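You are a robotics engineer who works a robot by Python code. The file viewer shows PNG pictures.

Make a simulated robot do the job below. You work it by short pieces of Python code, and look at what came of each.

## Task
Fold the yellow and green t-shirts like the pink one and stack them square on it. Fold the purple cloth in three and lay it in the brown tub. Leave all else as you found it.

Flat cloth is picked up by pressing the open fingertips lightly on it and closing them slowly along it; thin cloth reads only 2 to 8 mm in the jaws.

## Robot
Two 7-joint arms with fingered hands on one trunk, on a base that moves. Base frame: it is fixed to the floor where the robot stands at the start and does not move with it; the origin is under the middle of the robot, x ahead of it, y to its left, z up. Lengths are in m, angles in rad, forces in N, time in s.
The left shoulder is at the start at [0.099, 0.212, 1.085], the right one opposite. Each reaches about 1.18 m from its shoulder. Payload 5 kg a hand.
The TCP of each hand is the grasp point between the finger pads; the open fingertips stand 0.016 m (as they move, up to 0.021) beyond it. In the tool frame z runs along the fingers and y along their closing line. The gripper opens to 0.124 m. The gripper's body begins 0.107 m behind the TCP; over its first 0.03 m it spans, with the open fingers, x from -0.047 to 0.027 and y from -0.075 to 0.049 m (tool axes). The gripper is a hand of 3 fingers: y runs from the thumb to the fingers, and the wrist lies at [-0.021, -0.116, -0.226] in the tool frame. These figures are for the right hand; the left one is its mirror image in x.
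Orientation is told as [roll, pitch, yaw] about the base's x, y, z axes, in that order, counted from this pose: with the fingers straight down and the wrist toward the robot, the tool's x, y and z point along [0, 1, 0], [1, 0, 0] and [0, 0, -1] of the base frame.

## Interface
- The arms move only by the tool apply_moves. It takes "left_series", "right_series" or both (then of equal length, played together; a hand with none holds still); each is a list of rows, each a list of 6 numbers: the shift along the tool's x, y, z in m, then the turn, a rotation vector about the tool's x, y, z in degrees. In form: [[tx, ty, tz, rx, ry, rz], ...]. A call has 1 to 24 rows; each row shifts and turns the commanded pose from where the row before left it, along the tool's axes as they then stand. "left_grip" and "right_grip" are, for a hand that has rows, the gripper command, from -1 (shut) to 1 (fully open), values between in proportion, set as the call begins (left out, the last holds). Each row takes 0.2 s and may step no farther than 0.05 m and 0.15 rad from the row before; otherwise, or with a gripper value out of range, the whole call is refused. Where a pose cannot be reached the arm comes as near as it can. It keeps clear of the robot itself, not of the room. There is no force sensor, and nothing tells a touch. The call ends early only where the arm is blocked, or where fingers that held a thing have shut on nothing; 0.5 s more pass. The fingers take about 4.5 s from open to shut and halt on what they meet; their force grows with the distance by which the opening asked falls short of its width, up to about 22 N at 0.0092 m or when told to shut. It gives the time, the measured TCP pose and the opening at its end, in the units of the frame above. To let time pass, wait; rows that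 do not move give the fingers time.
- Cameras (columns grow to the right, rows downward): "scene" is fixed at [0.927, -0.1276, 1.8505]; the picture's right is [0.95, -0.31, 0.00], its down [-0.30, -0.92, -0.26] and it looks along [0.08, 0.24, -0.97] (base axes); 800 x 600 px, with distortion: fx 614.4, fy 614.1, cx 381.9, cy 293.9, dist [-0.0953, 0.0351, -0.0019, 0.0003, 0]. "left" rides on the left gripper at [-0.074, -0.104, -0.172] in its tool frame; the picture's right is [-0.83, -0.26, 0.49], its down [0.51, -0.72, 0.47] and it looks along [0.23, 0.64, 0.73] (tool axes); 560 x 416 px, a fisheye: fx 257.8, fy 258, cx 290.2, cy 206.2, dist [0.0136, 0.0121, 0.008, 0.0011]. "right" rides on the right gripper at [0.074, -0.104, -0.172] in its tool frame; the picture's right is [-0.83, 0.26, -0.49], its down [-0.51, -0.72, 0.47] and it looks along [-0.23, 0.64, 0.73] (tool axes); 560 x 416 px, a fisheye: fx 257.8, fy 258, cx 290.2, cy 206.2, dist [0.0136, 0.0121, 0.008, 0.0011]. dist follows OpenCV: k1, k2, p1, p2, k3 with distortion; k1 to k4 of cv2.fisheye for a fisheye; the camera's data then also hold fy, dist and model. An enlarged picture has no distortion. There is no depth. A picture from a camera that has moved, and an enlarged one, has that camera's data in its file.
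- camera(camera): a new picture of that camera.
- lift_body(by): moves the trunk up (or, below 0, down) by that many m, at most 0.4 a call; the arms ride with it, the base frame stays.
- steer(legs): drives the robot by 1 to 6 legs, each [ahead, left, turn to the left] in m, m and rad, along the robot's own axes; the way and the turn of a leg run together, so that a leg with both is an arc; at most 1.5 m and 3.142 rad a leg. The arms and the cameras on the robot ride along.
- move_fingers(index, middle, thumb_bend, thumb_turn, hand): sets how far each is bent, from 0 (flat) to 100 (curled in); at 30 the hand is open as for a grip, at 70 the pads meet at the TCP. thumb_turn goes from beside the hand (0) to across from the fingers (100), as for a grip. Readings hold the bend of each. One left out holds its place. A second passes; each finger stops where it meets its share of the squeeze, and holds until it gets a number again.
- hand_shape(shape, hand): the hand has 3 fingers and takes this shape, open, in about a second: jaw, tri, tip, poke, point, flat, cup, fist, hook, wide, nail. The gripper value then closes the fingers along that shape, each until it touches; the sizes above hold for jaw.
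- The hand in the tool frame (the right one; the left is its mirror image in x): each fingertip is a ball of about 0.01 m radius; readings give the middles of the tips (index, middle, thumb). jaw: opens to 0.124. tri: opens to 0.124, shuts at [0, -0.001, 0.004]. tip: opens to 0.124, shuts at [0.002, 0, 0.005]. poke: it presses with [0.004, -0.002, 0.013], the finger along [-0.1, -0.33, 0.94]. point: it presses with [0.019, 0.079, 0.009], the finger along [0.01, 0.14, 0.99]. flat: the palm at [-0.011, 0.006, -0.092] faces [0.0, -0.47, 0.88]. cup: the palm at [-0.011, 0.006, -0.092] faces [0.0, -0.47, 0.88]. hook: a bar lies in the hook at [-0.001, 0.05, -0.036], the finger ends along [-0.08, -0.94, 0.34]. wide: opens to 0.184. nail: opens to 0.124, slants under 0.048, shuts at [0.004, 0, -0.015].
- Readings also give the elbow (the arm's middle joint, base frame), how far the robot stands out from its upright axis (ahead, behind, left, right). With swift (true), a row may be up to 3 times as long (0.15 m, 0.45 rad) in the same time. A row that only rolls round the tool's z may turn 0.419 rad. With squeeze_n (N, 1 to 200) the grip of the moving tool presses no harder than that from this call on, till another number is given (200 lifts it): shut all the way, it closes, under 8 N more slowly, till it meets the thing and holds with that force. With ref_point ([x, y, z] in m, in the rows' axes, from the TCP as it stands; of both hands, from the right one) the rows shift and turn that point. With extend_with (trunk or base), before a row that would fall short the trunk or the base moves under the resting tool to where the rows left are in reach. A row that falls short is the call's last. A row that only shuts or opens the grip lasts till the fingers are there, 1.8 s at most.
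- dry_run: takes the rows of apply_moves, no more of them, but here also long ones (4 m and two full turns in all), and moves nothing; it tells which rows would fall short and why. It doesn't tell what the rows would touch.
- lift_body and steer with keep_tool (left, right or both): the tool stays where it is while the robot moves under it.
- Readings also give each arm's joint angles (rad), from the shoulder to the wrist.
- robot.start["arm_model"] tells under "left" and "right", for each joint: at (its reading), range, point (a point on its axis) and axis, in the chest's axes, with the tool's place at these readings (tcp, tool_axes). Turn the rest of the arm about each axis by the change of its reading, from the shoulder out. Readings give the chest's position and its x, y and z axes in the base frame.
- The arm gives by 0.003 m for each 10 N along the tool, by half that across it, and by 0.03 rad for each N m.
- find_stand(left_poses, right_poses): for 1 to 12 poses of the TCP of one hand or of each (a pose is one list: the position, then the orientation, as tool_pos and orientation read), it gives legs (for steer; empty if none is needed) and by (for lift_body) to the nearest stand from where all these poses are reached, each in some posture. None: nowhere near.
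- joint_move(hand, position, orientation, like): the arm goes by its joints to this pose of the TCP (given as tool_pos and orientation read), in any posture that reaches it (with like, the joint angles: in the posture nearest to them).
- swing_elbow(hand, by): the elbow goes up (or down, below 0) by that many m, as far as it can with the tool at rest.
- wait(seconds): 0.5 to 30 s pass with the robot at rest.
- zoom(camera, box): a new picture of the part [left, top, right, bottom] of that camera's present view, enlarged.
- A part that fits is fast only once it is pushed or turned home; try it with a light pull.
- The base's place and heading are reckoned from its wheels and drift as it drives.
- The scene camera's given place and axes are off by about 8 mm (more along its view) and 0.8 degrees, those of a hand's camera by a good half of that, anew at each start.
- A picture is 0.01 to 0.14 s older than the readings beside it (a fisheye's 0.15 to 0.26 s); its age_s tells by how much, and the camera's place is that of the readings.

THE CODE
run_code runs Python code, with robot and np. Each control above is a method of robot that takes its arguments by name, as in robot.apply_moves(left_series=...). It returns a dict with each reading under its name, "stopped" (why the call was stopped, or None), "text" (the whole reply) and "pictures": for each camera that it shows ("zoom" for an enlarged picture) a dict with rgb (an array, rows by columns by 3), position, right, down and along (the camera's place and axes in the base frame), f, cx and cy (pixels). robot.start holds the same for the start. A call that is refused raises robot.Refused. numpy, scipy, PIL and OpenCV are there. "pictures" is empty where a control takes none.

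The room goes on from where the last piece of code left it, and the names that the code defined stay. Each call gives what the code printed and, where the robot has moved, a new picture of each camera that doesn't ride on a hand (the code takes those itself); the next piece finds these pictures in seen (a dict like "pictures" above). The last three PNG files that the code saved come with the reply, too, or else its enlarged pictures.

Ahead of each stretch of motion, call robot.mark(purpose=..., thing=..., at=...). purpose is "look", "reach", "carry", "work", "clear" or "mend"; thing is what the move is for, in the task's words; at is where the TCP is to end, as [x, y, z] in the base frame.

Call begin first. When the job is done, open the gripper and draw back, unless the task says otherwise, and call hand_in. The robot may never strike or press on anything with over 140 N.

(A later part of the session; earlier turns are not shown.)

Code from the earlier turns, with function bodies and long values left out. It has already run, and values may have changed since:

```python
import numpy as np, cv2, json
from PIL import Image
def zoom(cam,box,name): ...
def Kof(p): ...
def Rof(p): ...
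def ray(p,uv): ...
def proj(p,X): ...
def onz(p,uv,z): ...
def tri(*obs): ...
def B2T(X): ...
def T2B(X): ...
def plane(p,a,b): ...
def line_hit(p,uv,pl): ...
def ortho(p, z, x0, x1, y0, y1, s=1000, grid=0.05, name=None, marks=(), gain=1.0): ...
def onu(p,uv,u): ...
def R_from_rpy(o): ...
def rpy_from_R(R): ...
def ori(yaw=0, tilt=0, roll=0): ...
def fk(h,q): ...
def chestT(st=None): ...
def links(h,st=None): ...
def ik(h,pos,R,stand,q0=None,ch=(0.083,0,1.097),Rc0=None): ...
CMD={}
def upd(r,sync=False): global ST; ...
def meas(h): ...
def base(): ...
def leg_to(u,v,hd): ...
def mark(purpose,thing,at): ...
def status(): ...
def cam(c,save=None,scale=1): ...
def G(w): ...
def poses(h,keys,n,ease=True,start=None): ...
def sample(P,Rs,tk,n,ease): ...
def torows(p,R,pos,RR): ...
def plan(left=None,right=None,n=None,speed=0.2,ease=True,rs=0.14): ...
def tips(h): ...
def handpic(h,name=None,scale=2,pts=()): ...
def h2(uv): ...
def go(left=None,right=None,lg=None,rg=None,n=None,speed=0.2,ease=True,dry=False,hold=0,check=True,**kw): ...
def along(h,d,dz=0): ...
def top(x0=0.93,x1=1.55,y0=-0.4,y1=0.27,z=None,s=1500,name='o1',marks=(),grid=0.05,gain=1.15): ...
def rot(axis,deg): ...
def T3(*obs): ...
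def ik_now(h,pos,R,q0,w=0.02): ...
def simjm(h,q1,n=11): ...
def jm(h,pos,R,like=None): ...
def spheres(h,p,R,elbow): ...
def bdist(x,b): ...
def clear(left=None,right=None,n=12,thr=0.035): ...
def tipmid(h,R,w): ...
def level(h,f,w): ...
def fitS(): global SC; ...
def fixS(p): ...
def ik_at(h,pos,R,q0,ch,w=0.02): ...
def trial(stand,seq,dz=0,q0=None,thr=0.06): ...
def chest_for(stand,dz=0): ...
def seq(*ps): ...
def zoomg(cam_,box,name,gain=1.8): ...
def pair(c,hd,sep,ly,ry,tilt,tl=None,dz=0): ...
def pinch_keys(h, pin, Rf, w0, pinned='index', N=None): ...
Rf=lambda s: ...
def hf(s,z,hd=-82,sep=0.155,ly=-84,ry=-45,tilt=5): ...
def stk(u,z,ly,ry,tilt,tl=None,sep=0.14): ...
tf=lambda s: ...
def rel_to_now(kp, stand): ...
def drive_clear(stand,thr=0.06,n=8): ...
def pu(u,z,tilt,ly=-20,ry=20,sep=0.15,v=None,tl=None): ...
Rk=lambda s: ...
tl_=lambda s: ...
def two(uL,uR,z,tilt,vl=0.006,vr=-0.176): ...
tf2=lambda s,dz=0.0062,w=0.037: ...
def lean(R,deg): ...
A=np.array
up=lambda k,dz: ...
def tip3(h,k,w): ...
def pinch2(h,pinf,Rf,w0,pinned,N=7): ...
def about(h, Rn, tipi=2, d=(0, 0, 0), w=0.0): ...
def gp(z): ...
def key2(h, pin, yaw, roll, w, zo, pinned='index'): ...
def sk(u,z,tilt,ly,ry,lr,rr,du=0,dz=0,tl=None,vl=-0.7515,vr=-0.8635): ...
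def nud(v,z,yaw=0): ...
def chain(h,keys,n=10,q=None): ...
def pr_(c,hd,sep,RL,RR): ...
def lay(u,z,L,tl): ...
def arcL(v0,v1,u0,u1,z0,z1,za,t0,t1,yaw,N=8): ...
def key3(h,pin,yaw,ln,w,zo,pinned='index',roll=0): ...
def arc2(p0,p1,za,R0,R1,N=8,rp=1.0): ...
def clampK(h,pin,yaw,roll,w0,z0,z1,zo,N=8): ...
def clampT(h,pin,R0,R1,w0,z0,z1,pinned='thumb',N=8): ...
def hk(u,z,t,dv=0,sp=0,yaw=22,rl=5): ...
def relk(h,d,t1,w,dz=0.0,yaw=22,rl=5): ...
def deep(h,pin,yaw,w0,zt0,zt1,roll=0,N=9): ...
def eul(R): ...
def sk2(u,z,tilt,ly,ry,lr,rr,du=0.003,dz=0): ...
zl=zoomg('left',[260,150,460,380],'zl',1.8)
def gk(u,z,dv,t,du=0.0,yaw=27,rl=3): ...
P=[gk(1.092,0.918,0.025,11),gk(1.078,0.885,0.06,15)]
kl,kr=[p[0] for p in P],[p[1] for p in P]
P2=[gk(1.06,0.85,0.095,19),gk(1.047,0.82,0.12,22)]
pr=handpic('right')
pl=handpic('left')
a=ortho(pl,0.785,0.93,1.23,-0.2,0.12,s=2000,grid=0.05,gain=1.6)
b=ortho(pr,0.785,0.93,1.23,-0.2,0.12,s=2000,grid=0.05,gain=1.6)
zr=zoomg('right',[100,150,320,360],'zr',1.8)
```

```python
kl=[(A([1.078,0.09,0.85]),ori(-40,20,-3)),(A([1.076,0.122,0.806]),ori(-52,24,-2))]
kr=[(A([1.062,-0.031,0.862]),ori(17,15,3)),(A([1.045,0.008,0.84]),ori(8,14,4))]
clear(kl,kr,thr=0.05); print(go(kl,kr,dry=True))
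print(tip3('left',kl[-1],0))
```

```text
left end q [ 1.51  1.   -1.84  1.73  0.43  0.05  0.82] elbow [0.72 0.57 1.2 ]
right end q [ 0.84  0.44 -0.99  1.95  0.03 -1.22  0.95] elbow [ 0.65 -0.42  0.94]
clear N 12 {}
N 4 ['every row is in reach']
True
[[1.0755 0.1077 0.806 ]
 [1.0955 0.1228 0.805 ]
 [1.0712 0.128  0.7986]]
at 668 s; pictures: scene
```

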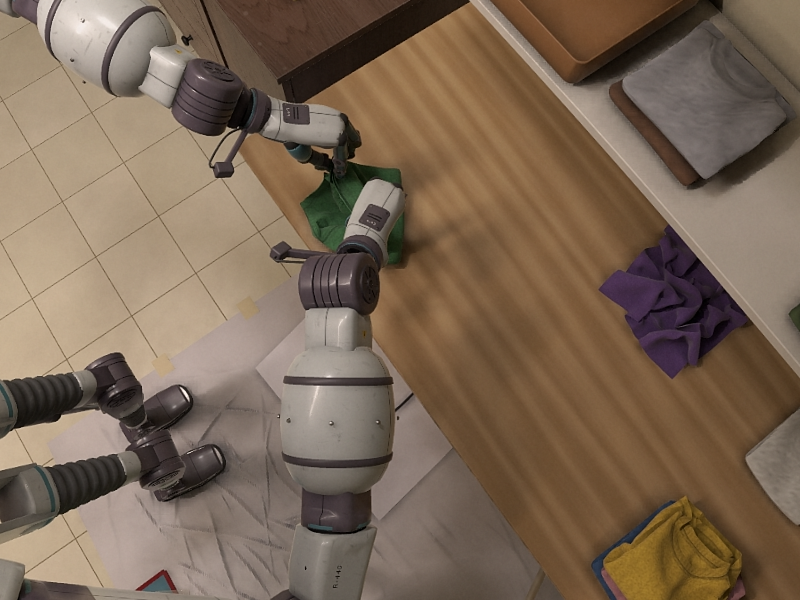

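```python
for y,t in((-44,14),(-40,14),(-44,8)):
    kl=[(A([1.078,0.09,0.85]),ori(-36,14,-3)),(A([1.076,0.122,0.805]),ori(y,t,-2))]
    clear(kl,kr,thr=0.05)
kl=[(A([1.078,0.09,0.85]),ori(-36,14,-3)),(A([1.076,0.122,0.805]),ori(-42,12,-2))]
kr=[(A([1.062,-0.031,0.862]),ori(18,13,3)),(A([1.046,0.008,0.84]),ori(10,10,4))]
clear(kl,kr,thr=0.05)
mark('mend','green t-shirt',kl[-1][0])
go(kl,kr,speed=0.06)
status()
pr=handpic('right'); pl=handpic('left')
p=top(0.93,1.3,-0.17,0.2,z=0.785,s=2200,name='o1',gain=1.4)
```

```text
left end q [ 1.54  0.98 -1.82  1.79  0.67 -0.25  0.69] elbow [0.73 0.56 1.21]
right end q [ 0.84  0.44 -0.99  1.95  0.03 -1.22  0.95] elbow [ 0.65 -0.42  0.94]
clear N 12 {}
left end q [ 1.45  0.99 -1.71  1.82  0.56 -0.33  0.79] elbow [0.72 0.56 1.19]
right end q [ 0.84  0.44 -0.99  1.95  0.03 -1.22  0.95] elbow [ 0.65 -0.42  0.94]
clear N 12 {}
left end q [ 1.64  0.95 -1.91  1.78  0.87 -0.33  0.57] elbow [0.75 0.55 1.23]
right end q [ 0.84  0.44 -0.99  1.95  0.03 -1.22  0.95] elbow [ 0.65 -0.42  0.94]
clear N 12 {}
left end q [ 1.53  0.98 -1.8   1.8   0.68 -0.31  0.7 ] elbow [0.73 0.56 1.21]
right end q [ 0.89  0.44 -1.    1.93  0.14 -1.24  0.92] elbow [ 0.67 -0.42  0.96]
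clear N 12 {}
t 669.7 base [ 0.384 -0.017 -2.865] chest [ 0.4098 -0.0171  1.3265]
left tcp [1.076  0.1214 0.8059] err [-0.     -0.0006  0.0009] rot err [-0.003  0.001 -0.002] w 0.0 elbow [0.73 0.56 1.21] q [ 1.53  0.98 -1.8   1.8   0.69 -0.31  0.7 ] bend [71.0, 71.0, 69.0, 100.0]
right tcp [1.0466 0.008  0.84  ] err [ 0.0006 -0.      0.    ] rot err [ 0.    -0.001 -0.005] w 0.0 elbow [ 0.67 -0.42  0.96] q [ 0.9   0.45 -1.01  1.92  0.14 -1.24  0.93] bend [69.0, 71.0, 70.0, 100.0]
at 670 s; pictures: scene, right.png, left.png, o1.png
```

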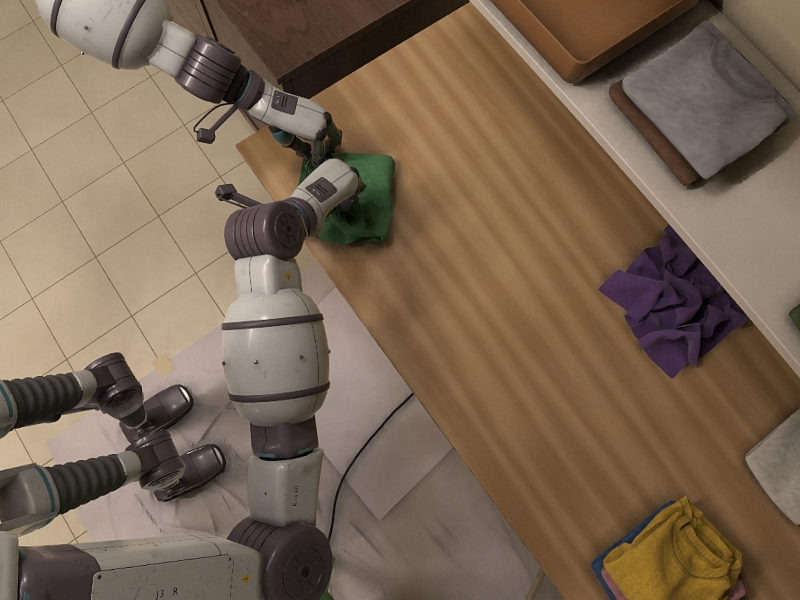

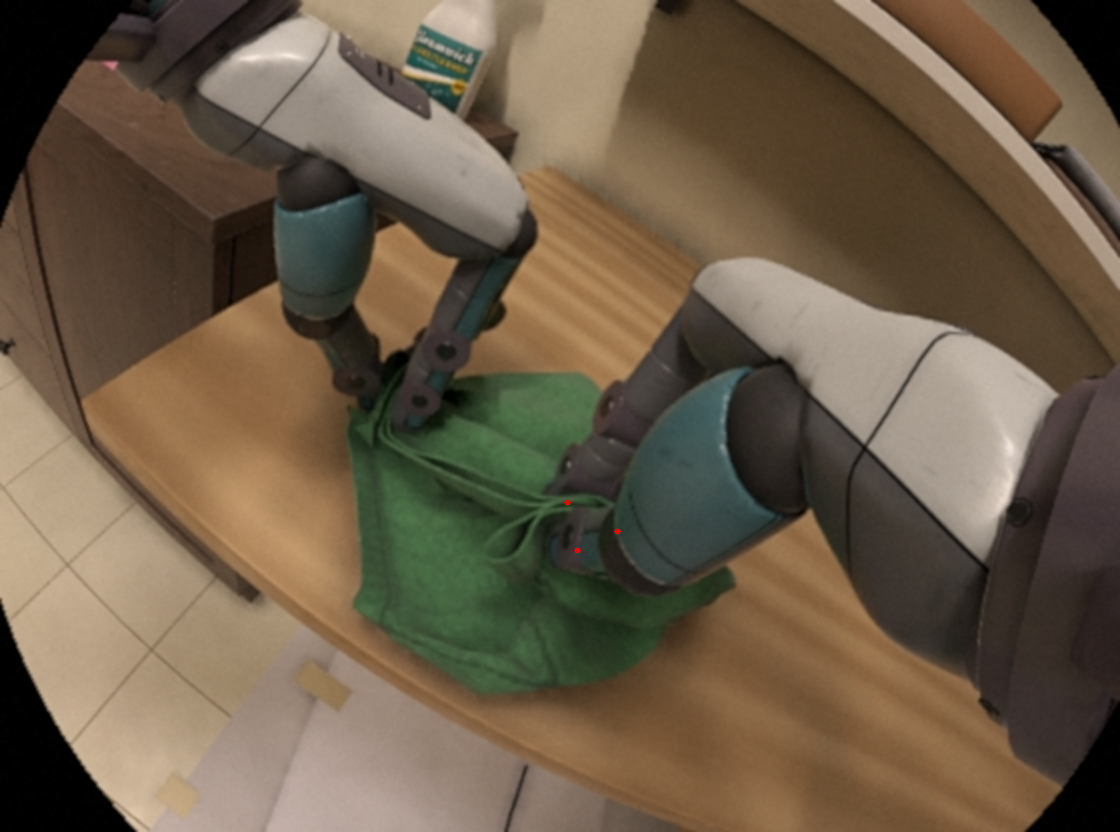

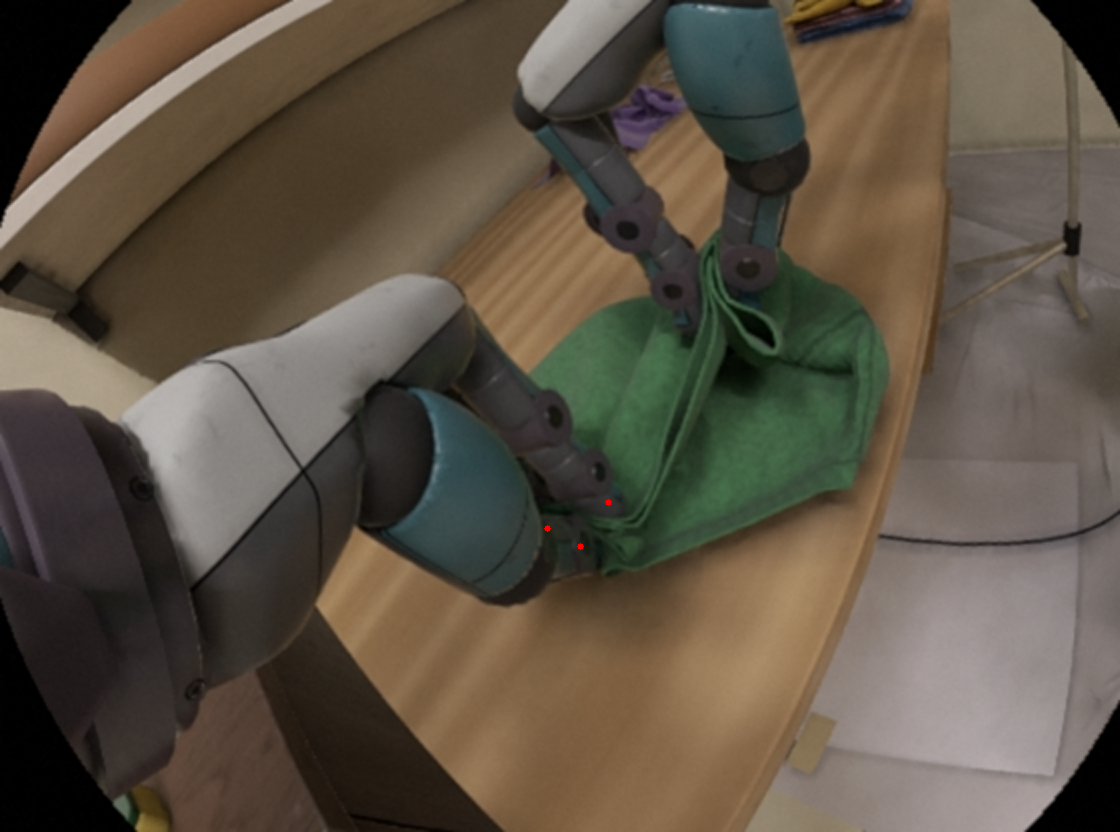

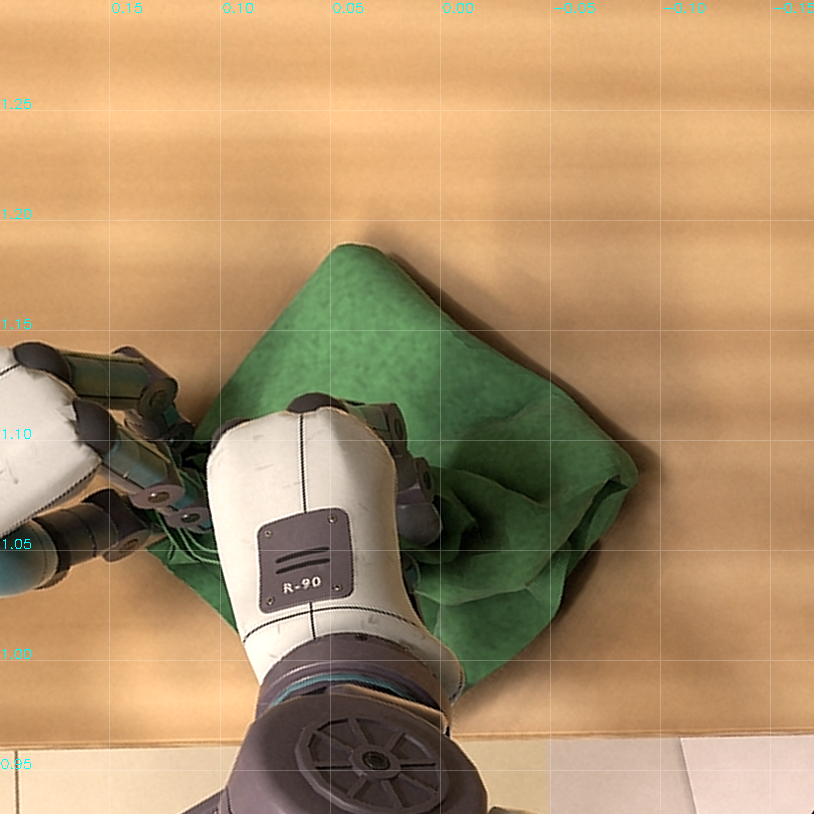

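```python
def orthoR(p,z,c,th,hw=0.14,hl=0.14,s=2200,gain=1.5,grid=0.025,marks=()):
    a=A([np.cos(np.radians(th)),np.sin(np.radians(th))]); b=A([-a[1],a[0]])
    H=int(2*hl*s);W=int(2*hw*s); xs=hl-(np.arange(H)+.5)/s; ys=hw-(np.arange(W)+.5)/s
    X,Y=np.meshgrid(xs,ys,indexing='ij'); Q=A(c)+X.reshape(-1,1)*a+Y.reshape(-1,1)*b
    uv=proj(p,T2B(np.c_[Q,np.full(len(Q),z)])).reshape(H,W,2).astype(np.float32)
    im=np.clip(cv2.remap(p['rgb'],uv[...,0],uv[...,1],cv2.INTER_CUBIC).astype(float)*gain,0,255).astype(np.uint8); ov=im.copy()
    for x in np.arange(-0.3,0.3,grid):
        cv2.line(ov,(0,int((hl-x)*s)),(W,int((hl-x)*s)),(255,255,255),1); cv2.line(ov,(int((hw-x)*s),0),(int((hw-x)*s),H),(255,255,255),1)
    im=cv2.addWeighted(ov,.2,im,.8,0)
    for x in np.arange(-0.3,0.3,0.05):
        cv2.putText(im,'%.2f'%x,(0,int((hl-x)*s)-2),0,.45,(0,255,255),1); cv2.putText(im,'%.2f'%x,(int((hw-x)*s)+2,12),0,.45,(0,255,255),1)
    for m in marks:
        d=A(m[:2])-A(c); cv2.drawMarker(im,(int((hw-d@b)*s),int((hl-d@a)*s)),(255,0,0),cv2.MARKER_CROSS,10,1)
    return im
c=(1.075,0.035)
Image.fromarray(np.concatenate([orthoR(pl,0.785,c,-40),orthoR(pr,0.785,c,-40)],1)).save('o2.png')
Image.fromarray(orthoR(p,0.79,c,-40)).save('o1.png')
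zl=zoomg('left',[270,110,460,300],'zl',1.6)
```

```text
at 670 s; pictures: o2.png, o1.png, zl.png
```

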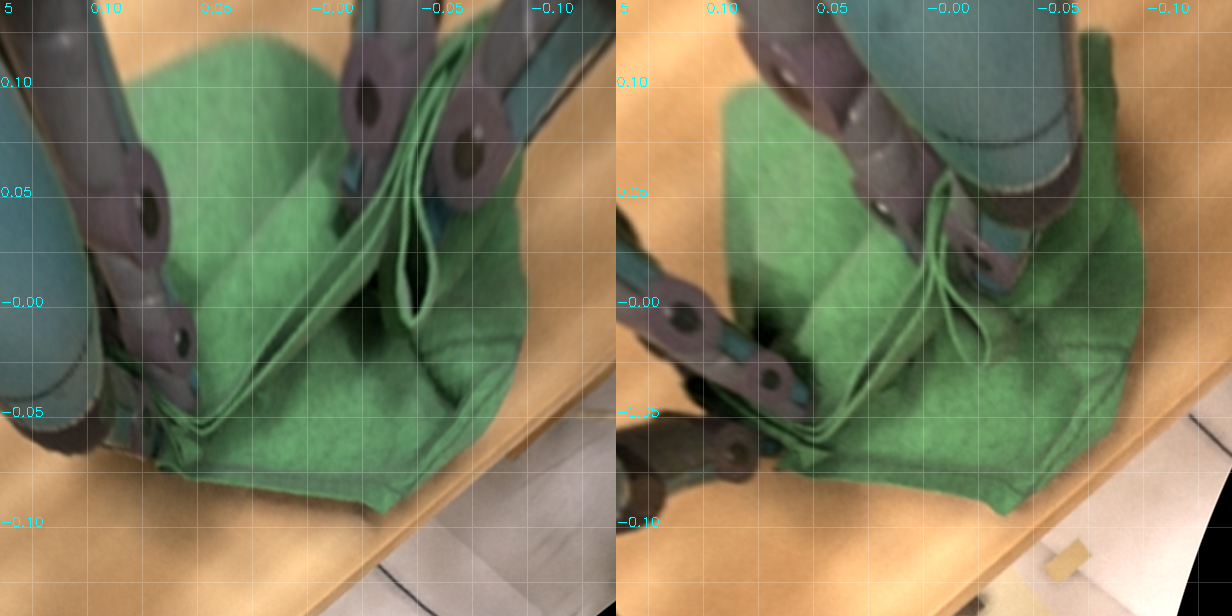

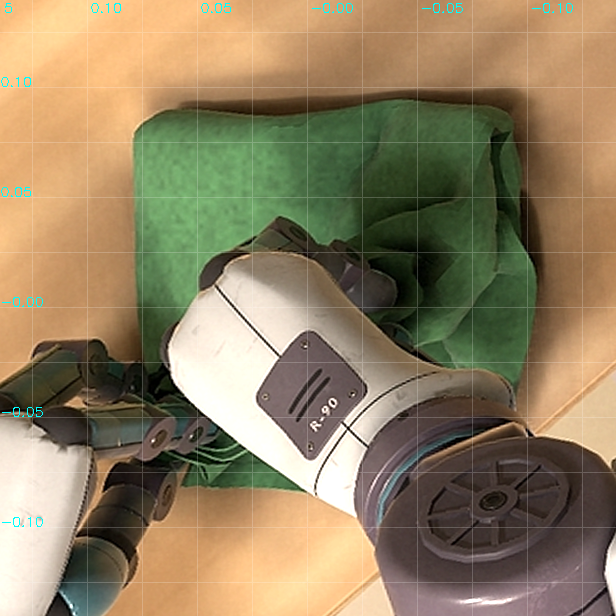

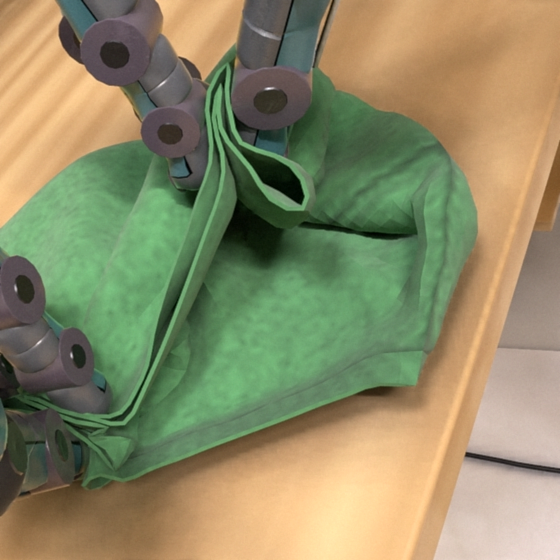

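```python
t0=tip3('left',CMD['left'],0)[0]; ks=[]
for s in np.linspace(0,1,6)[1:]:
    R=ori(-42,12-12*s,-2); ks.append((t0+A([0,0,0.004*s])-tip3('left',(np.zeros(3),R),0.036*s)[0],R))
print(tip3('left',ks[-1],0.036)); clear(ks,None,thr=0.04)
go(ks,None,lg=G(0.036),n=6,ease=False,hold=1)
pr=handpic('right'); pl=handpic('left')
zr=zoomg('right',[130,140,250,260],'zr',2.2)
```

```text
[[1.0778 0.108  0.8067]
 [1.0945 0.1265 0.8056]
 [1.0422 0.1521 0.8076]]
left end q [ 1.73  0.93 -1.98  1.81  1.   -0.46  0.53] elbow [0.76 0.54 1.25]
right end q [ 0.9   0.45 -1.01  1.92  0.14 -1.24  0.93] elbow [ 0.67 -0.42  0.96]
clear N 12 {}
at 672 s; pictures: scene, right.png, left.png, zr.png
```

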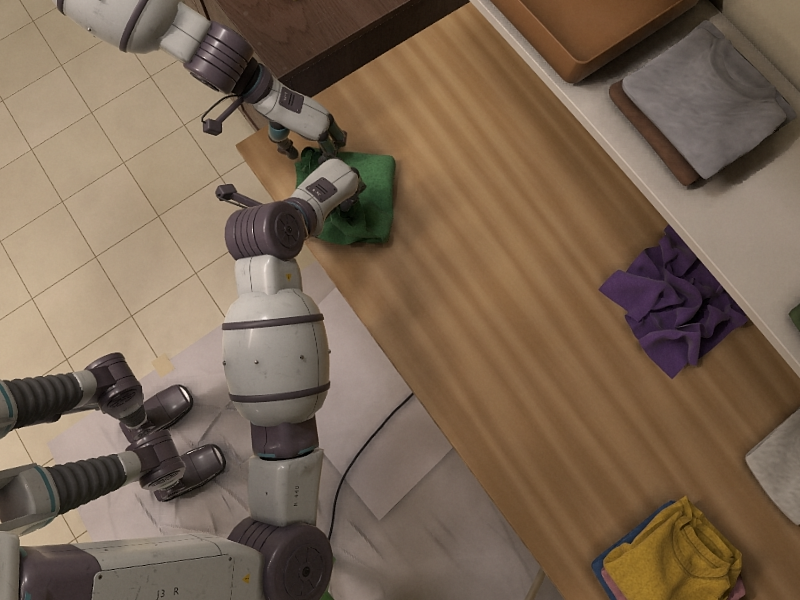

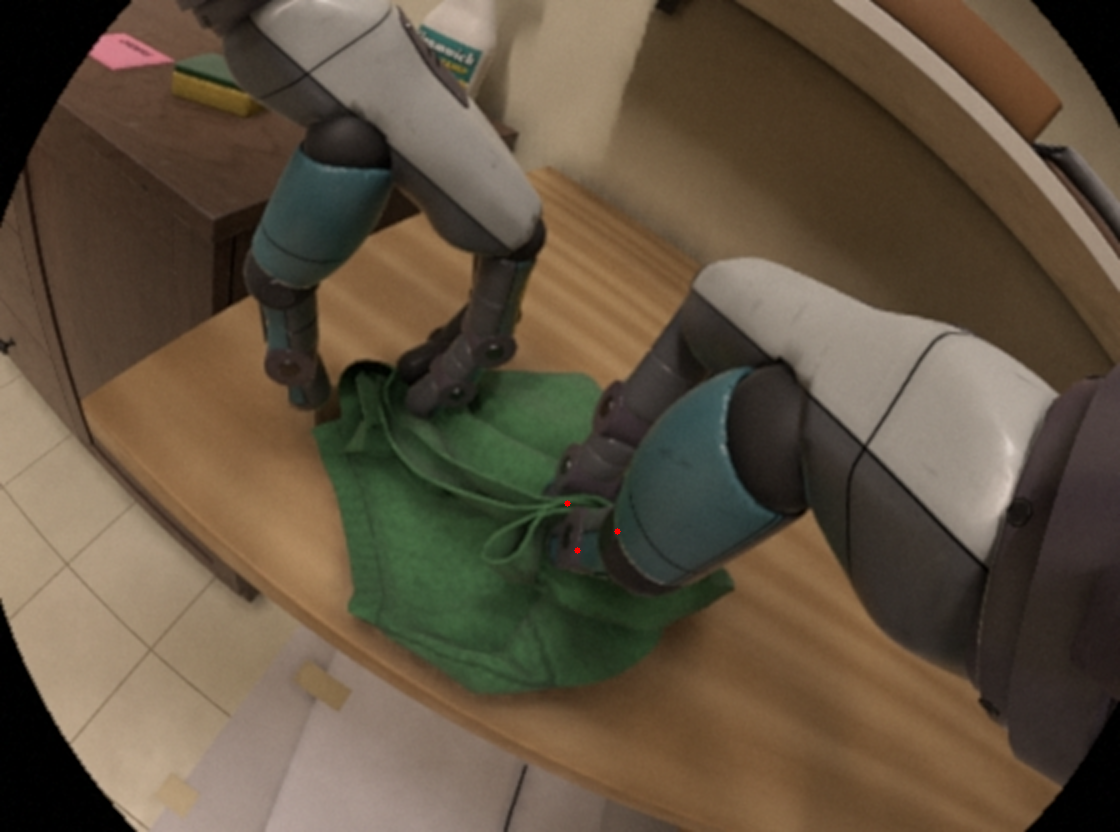

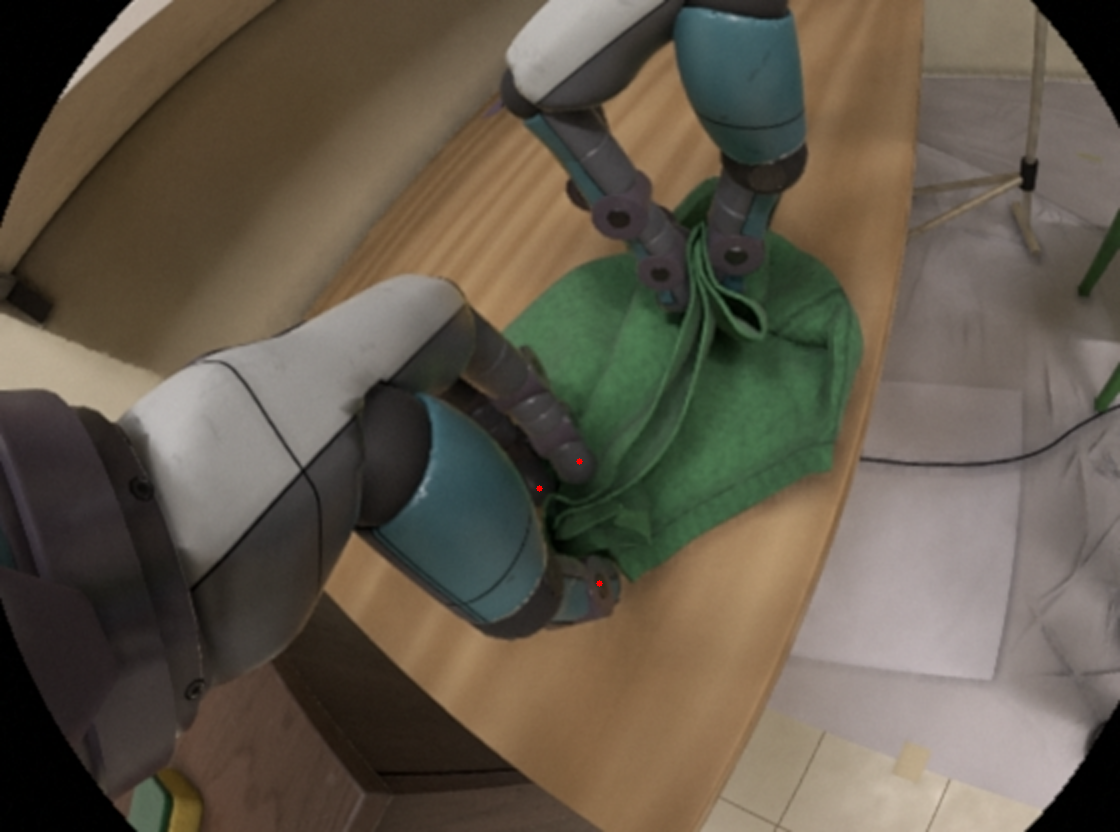

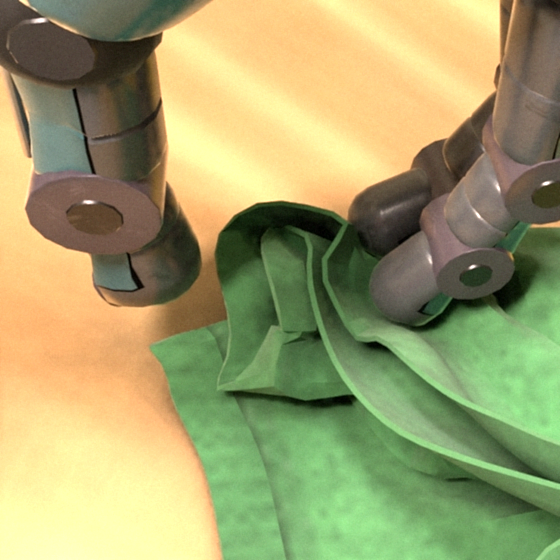

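```python
t0=tip3('left',CMD['left'],0.036)[0]; ks=[]
for s in np.linspace(0,1,8)[1:]:
    R=ori(-42,3*s,-2); ks.append((t0+A([0.001*s,0,-0.001*s])-tip3('left',(np.zeros(3),R),0.036*(1-s))[0],R))
print(tip3('left',ks[-1],0))
go(ks,None,lg=-1,n=7,ease=False,hold=3)
status()
kl=[(CMD['left'][0]+A([0.022,-0.022,0.042]),ori(-46,6,-3))]; kr=[(CMD['right'][0]+A([0.0,-0.012,0.018]),ori(2,8,4))]
clear(kl,kr,thr=0.04)
go(kl,kr,speed=0.06)
pr=handpic('right'); pl=handpic('left')
zr=zoomg('right',[130,120,270,260],'zr',2.2)
```

```text
[[1.0788 0.108  0.8057]
 [1.0955 0.1265 0.8047]
 [1.0699 0.1281 0.8056]]
t 673.9 base [ 0.384 -0.017 -2.865] chest [ 0.4103 -0.0171  1.326 ]
left tcp [1.0766 0.1208 0.8096] err [-0.0007 -0.0008 -0.0001] rot err [0.005 0.003 0.001] w 0.0 elbow [0.77 0.53 1.25] q [ 1.71  0.91 -1.97  1.78  0.94 -0.42  0.59] bend [68.0, 71.0, 70.0, 100.0]
right tcp [1.0466 0.0081 0.8399] err [ 0.0006  0.0001 -0.0001] rot err [ 0.    -0.    -0.003] w 0.0 elbow [ 0.67 -0.42  0.96] q [ 0.9   0.45 -1.01  1.92  0.14 -1.24  0.93] bend [69.0, 71.0, 70.0, 100.0]
left end q [ 1.82  0.88 -2.03  1.76  1.15 -0.33  0.41] elbow [0.78 0.52 1.28]
right end q [ 0.9   0.42 -0.98  1.95  0.11 -1.39  1.  ] elbow [ 0.67 -0.41  0.95]
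clear N 12 {}
at 676 s; pictures: scene, right.png, left.png, zr.png
```

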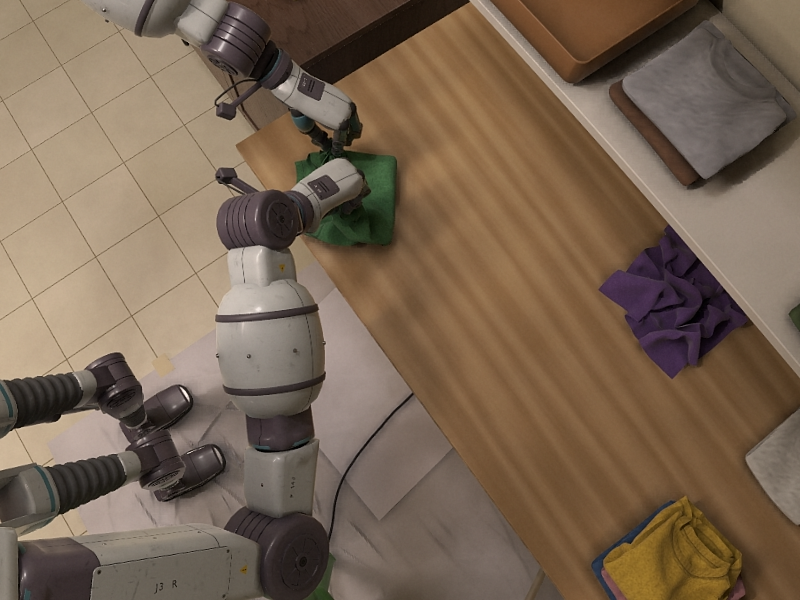

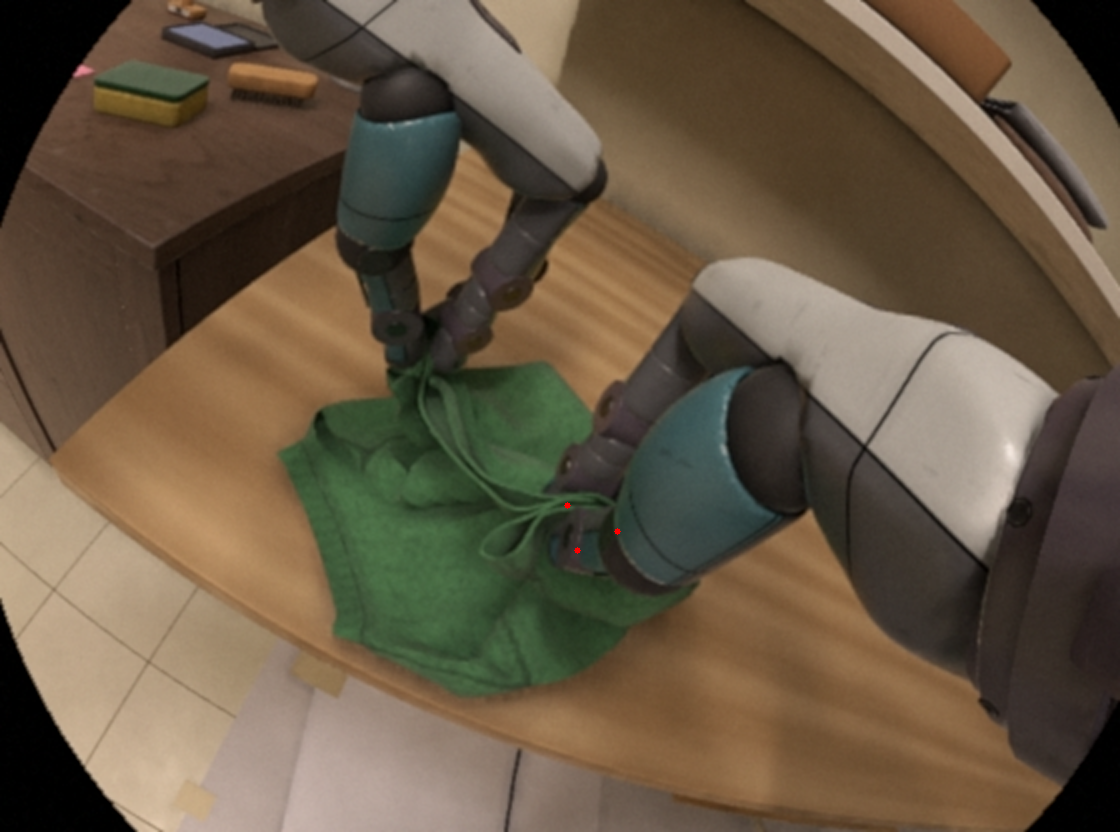

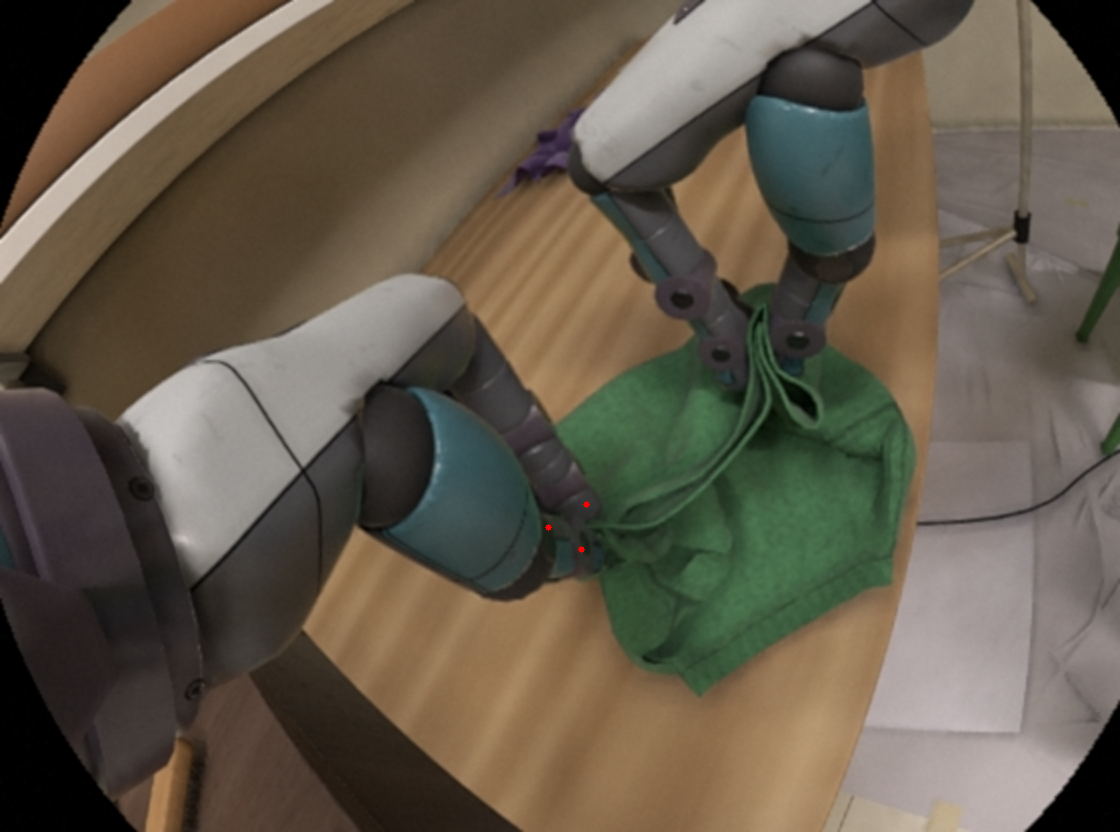

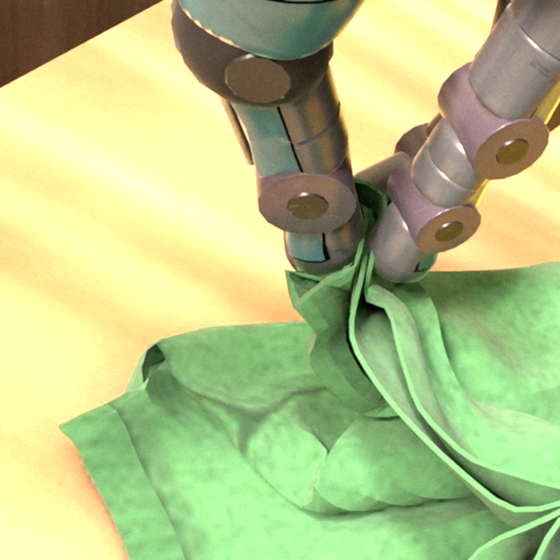

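```python
def rk(m,z,th,tl,tr=None,hs=0.061,yl=22,yr=22,rl=5,lnl=0):
    b=A([-np.sin(np.radians(th)),np.cos(np.radians(th))]); tr=tl if tr is None else tr
    return (np.r_[A(m)+hs*b+A([0,0.004]),z],lean(ori(th-yl,tl,-rl),lnl)),(np.r_[A(m)-hs*b-A([0,0.002]),z],ori(th+yr,tr,rl))
P=[rk((1.11,0.012),0.903,-36,4,6,yl=16,yr=28),rk((1.16,-0.03),0.918,-40,2,4,yl=16,yr=28),rk((1.22,-0.08),0.893,-42,2,2,yl=16,yr=26),rk((1.27,-0.122),0.845,-42,4,0,yl=16,yr=26),rk((1.312,-0.161),0.808,-42,6,-2,yl=16,yr=26,lnl=4)]
kl,kr=[p[0] for p in P],[p[1] for p in P]
for i in range(len(P)): clear(kl[:i+1],kr[:i+1],thr=0.04,n=16)
print(go(kl,kr,dry=True,n=20)); print(kl[-1][0],kr[-1][0])
```

```text
left end q [ 1.88  0.77 -1.99  1.61  1.72 -0.43 -0.12] elbow [0.82 0.49 1.3 ]
right end q [ 0.95  0.4  -0.89  1.94  0.14 -1.54  1.06] elbow [ 0.69 -0.4   0.97]
clear N 16 {}
left end q [ 1.83  0.63 -1.87  1.4   1.88 -0.58 -0.32] elbow [0.86 0.43 1.28]
right end q [ 1.    0.4  -0.83  1.85  0.21 -1.55  1.04] elbow [ 0.71 -0.41  0.98]
clear N 16 {}
left end q [ 1.74  0.44 -1.77  1.09  1.98 -0.67 -0.52] elbow [0.89 0.34 1.24]
right end q [ 1.04  0.4  -0.79  1.67  0.25 -1.46  1.01] elbow [ 0.72 -0.41  1.  ]
clear N 16 {}
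left end q [ 1.62  0.24 -1.65  0.72  2.07 -0.72 -0.76] elbow [0.9  0.25 1.19]
right end q [ 1.06  0.39 -0.77  1.46  0.31 -1.3   0.93] elbow [ 0.73 -0.41  1.  ]
clear N 16 {('left', 'wrist', 'shelf'): (0.011, 15), ('left', 'wrist', 'tub'): (0.028, 15)}
left end q [ 1.55 -0.06 -1.48  0.16  2.18 -0.77 -1.17] elbow [0.88 0.11 1.16]
right end q [ 1.11  0.37 -0.76  1.24  0.37 -1.18  0.83] elbow [ 0.75 -0.4   1.02]
clear N 16 {('left', 'wrist', 'shelf'): (0.012, 12), ('left', 'wrist', 'tub'): (0.029, 11), ('left', 'ik', ''): (-0.035, 15)}
N 20 ['left hand would fall short: row 20 (row 20: the arm is stretched; short by 0.008 m and 0.017 rad; the last pose is in reach with the trunk moved by -0.15 m; with extend_with the robot looks for a place from which the rows are in reach)']
False
[ 1.3528 -0.1117  0.808 ] [ 1.2712 -0.2083  0.808 ]
at 676 s; pictures: scene
```

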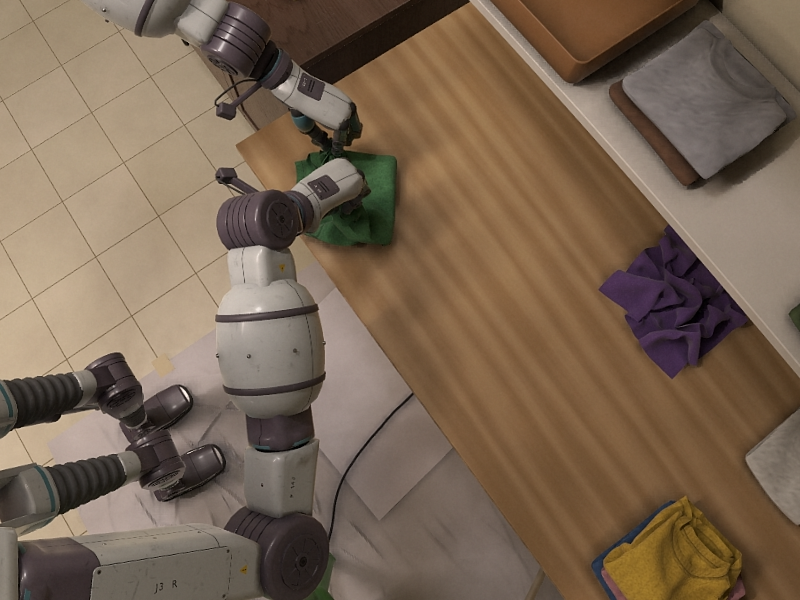

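```python
P=[rk((1.11,0.012),0.903,-36,4,6,yl=14,yr=28),rk((1.16,-0.03),0.918,-40,6,4,yl=12,yr=28),rk((1.22,-0.08),0.893,-42,10,2,yl=11,yr=27),rk((1.27,-0.122),0.845,-42,14,0,yl=10,yr=27),rk((1.310,-0.160),0.809,-42,16,-1,yl=10,yr=27)]
kl,kr=[p[0] for p in P],[p[1] for p in P]
clear(kl,kr,thr=0.05,n=20)
ok=go(kl,kr,dry=True,n=20)
if ok:
    mark('mend','green t-shirt',kl[-1][0])
    go(kl,kr,speed=0.10)
    status()
    pr=handpic('right'); pl=handpic('left')
    p=top(0.93,1.5,-0.33,0.24,z=0.785,name='o1',gain=1.4)
```

```text
left end q [ 1.49  0.12 -1.4   0.48  2.14 -0.6  -1.03] elbow [0.88 0.19 1.13]
right end q [ 1.1   0.38 -0.77  1.26  0.36 -1.16  0.83] elbow [ 0.75 -0.4   1.01]
clear N 20 {}
N 20 ['every row is in reach']
t 680.6 base [ 0.384 -0.017 -2.865] chest [ 0.4099 -0.0167  1.3264]
left tcp [ 1.3497 -0.1112  0.8088] err [-0.0011 -0.0005 -0.0002] rot err [-0.001  0.007 -0.002] w 0.0 elbow [0.88 0.19 1.13] q [ 1.48  0.11 -1.4   0.47  2.14 -0.61 -1.03] bend [68.0, 71.0, 70.0, 100.0]
right tcp [ 1.2693 -0.2065  0.8091] err [0.0002 0.0008 0.0001] rot err [-0.001 -0.001  0.003] w 0.0 elbow [ 0.75 -0.4   1.01] q [ 1.1   0.38 -0.76  1.26  0.36 -1.16  0.82] bend [69.0, 71.0, 70.0, 100.0]
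at 681 s; pictures: scene, right.png, left.png, o1.png
```

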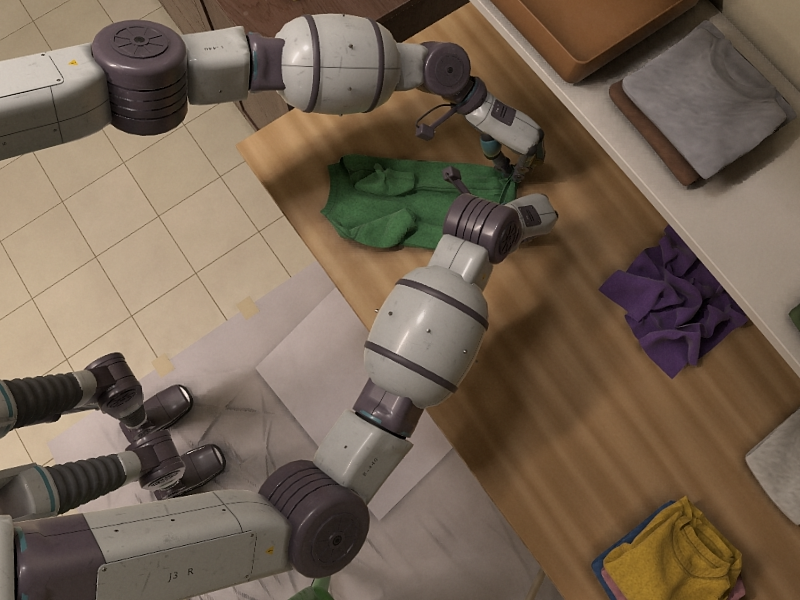

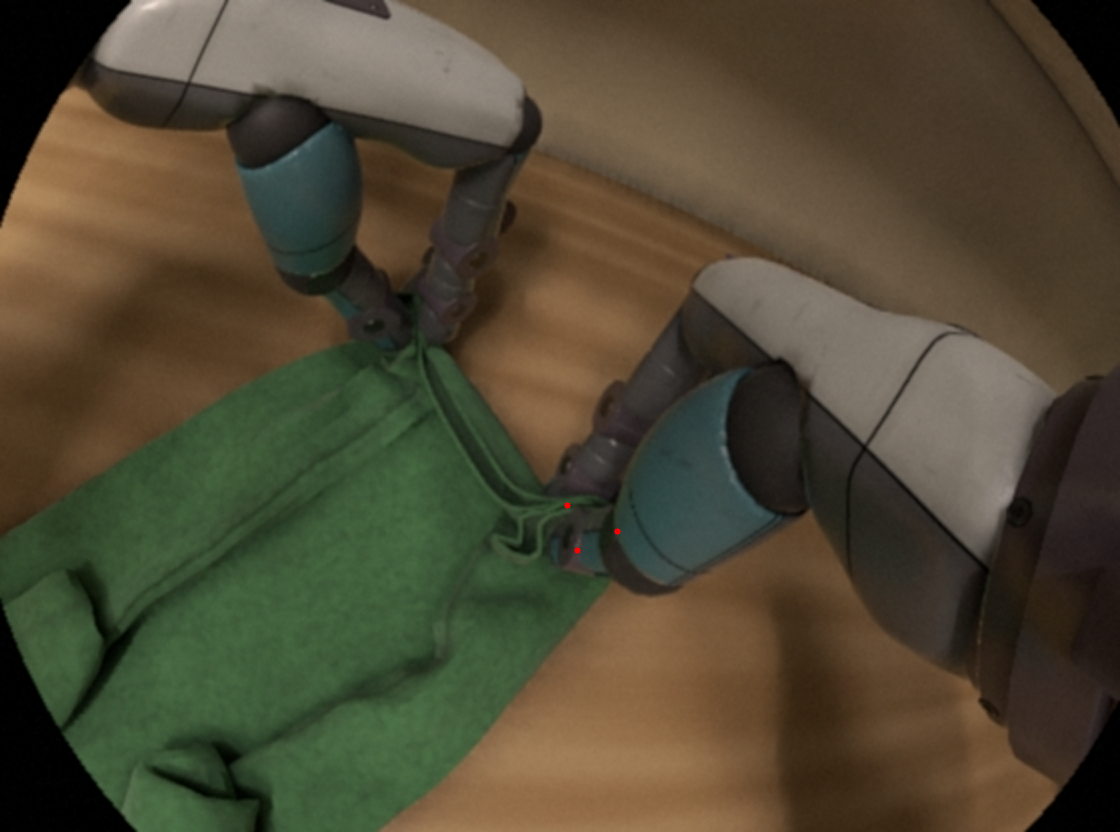

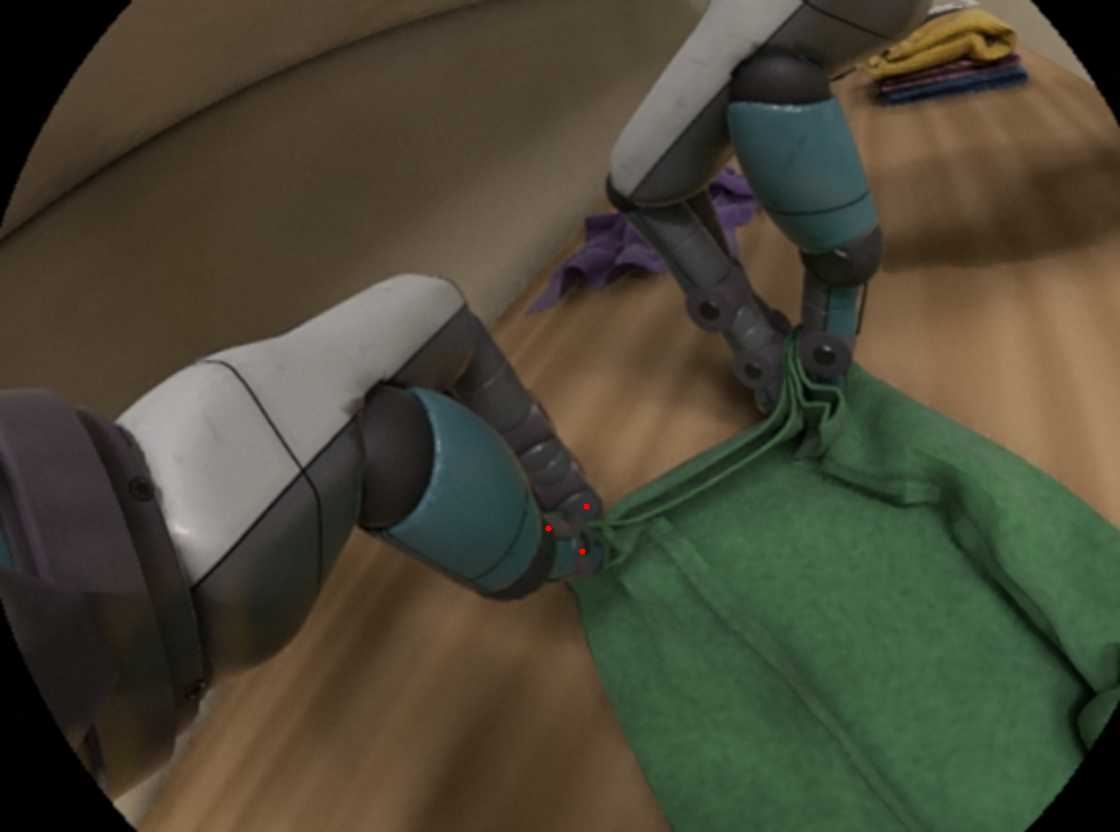

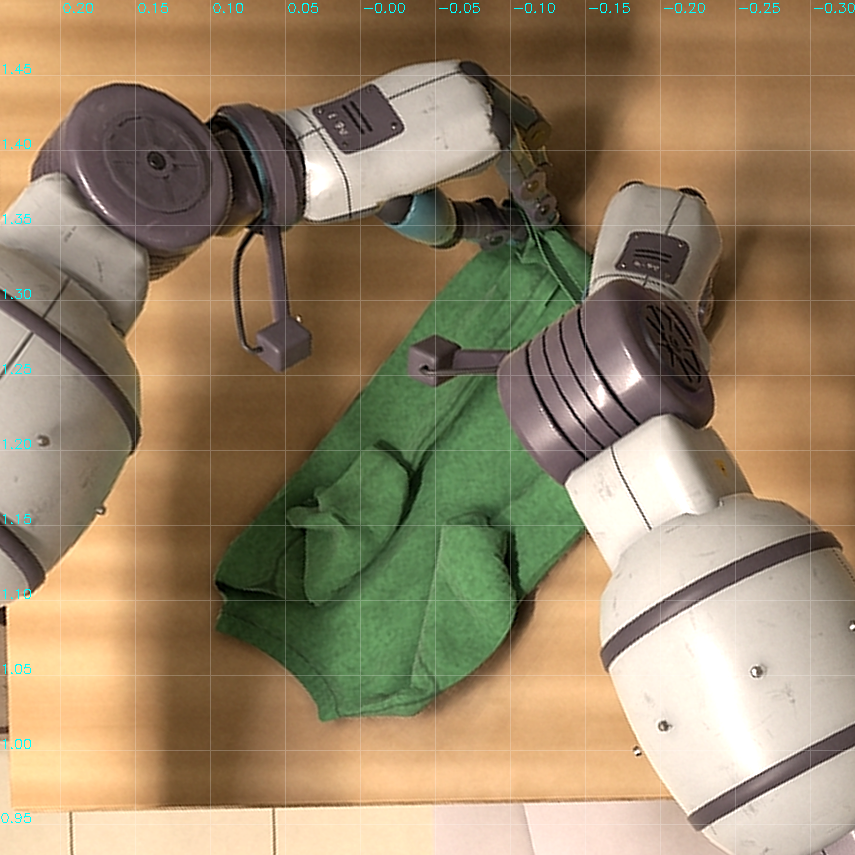

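```python
R=CMD['right'][1]
k0=(CMD['right'][0]+A([0.002,-0.002,-0.009]),R)
t0=tip3('right',k0,0)[2]; ks=[k0]
for s in np.linspace(0,1,6)[1:]:
    ks.append((t0+A([0.004,-0.003,0.002])*s-tip3('right',(np.zeros(3),R),0.034*s)[2],R))
go(None,[k0],speed=0.05)
mark('clear','green t-shirt hem',ks[-1][0]+A([0,0,0.05]))
go(None,ks[1:],rg=G(0.034),n=5,ease=False,hold=1)
hov=(A([1.075,-0.10,0.885]),ori(32,0,0))
kr=[(ks[-1][0]+A([0.004,-0.003,0.035]),R),(A([1.22,-0.19,0.88]),ori(5,0,3)),hov]
clear(None,kr,thr=0.05)
mark('mend','green t-shirt right sleeve',hov[0])
go(None,kr,speed=0.17)
pr=handpic('right'); 
p=top(0.93,1.5,-0.33,0.24,z=0.785,name='o1',gain=1.4)
c=(1.16,-0.035)
Image.fromarray(np.concatenate([orthoR(p,0.79,c,-42,hl=0.24,s=1800),orthoR(pr,0.79,c,-42,hl=0.24,s=1800)],1)).save('o2.png')
```

```text
left end q [ 1.48  0.11 -1.4   0.47  2.13 -0.61 -1.03] elbow [0.88 0.19 1.13]
right end q [ 1.02  0.6  -0.88  1.86  0.73 -1.21  0.32] elbow [ 0.69 -0.49  1.02]
clear N 12 {}
at 686 s; pictures: scene, right.png, o1.png, o2.png
```

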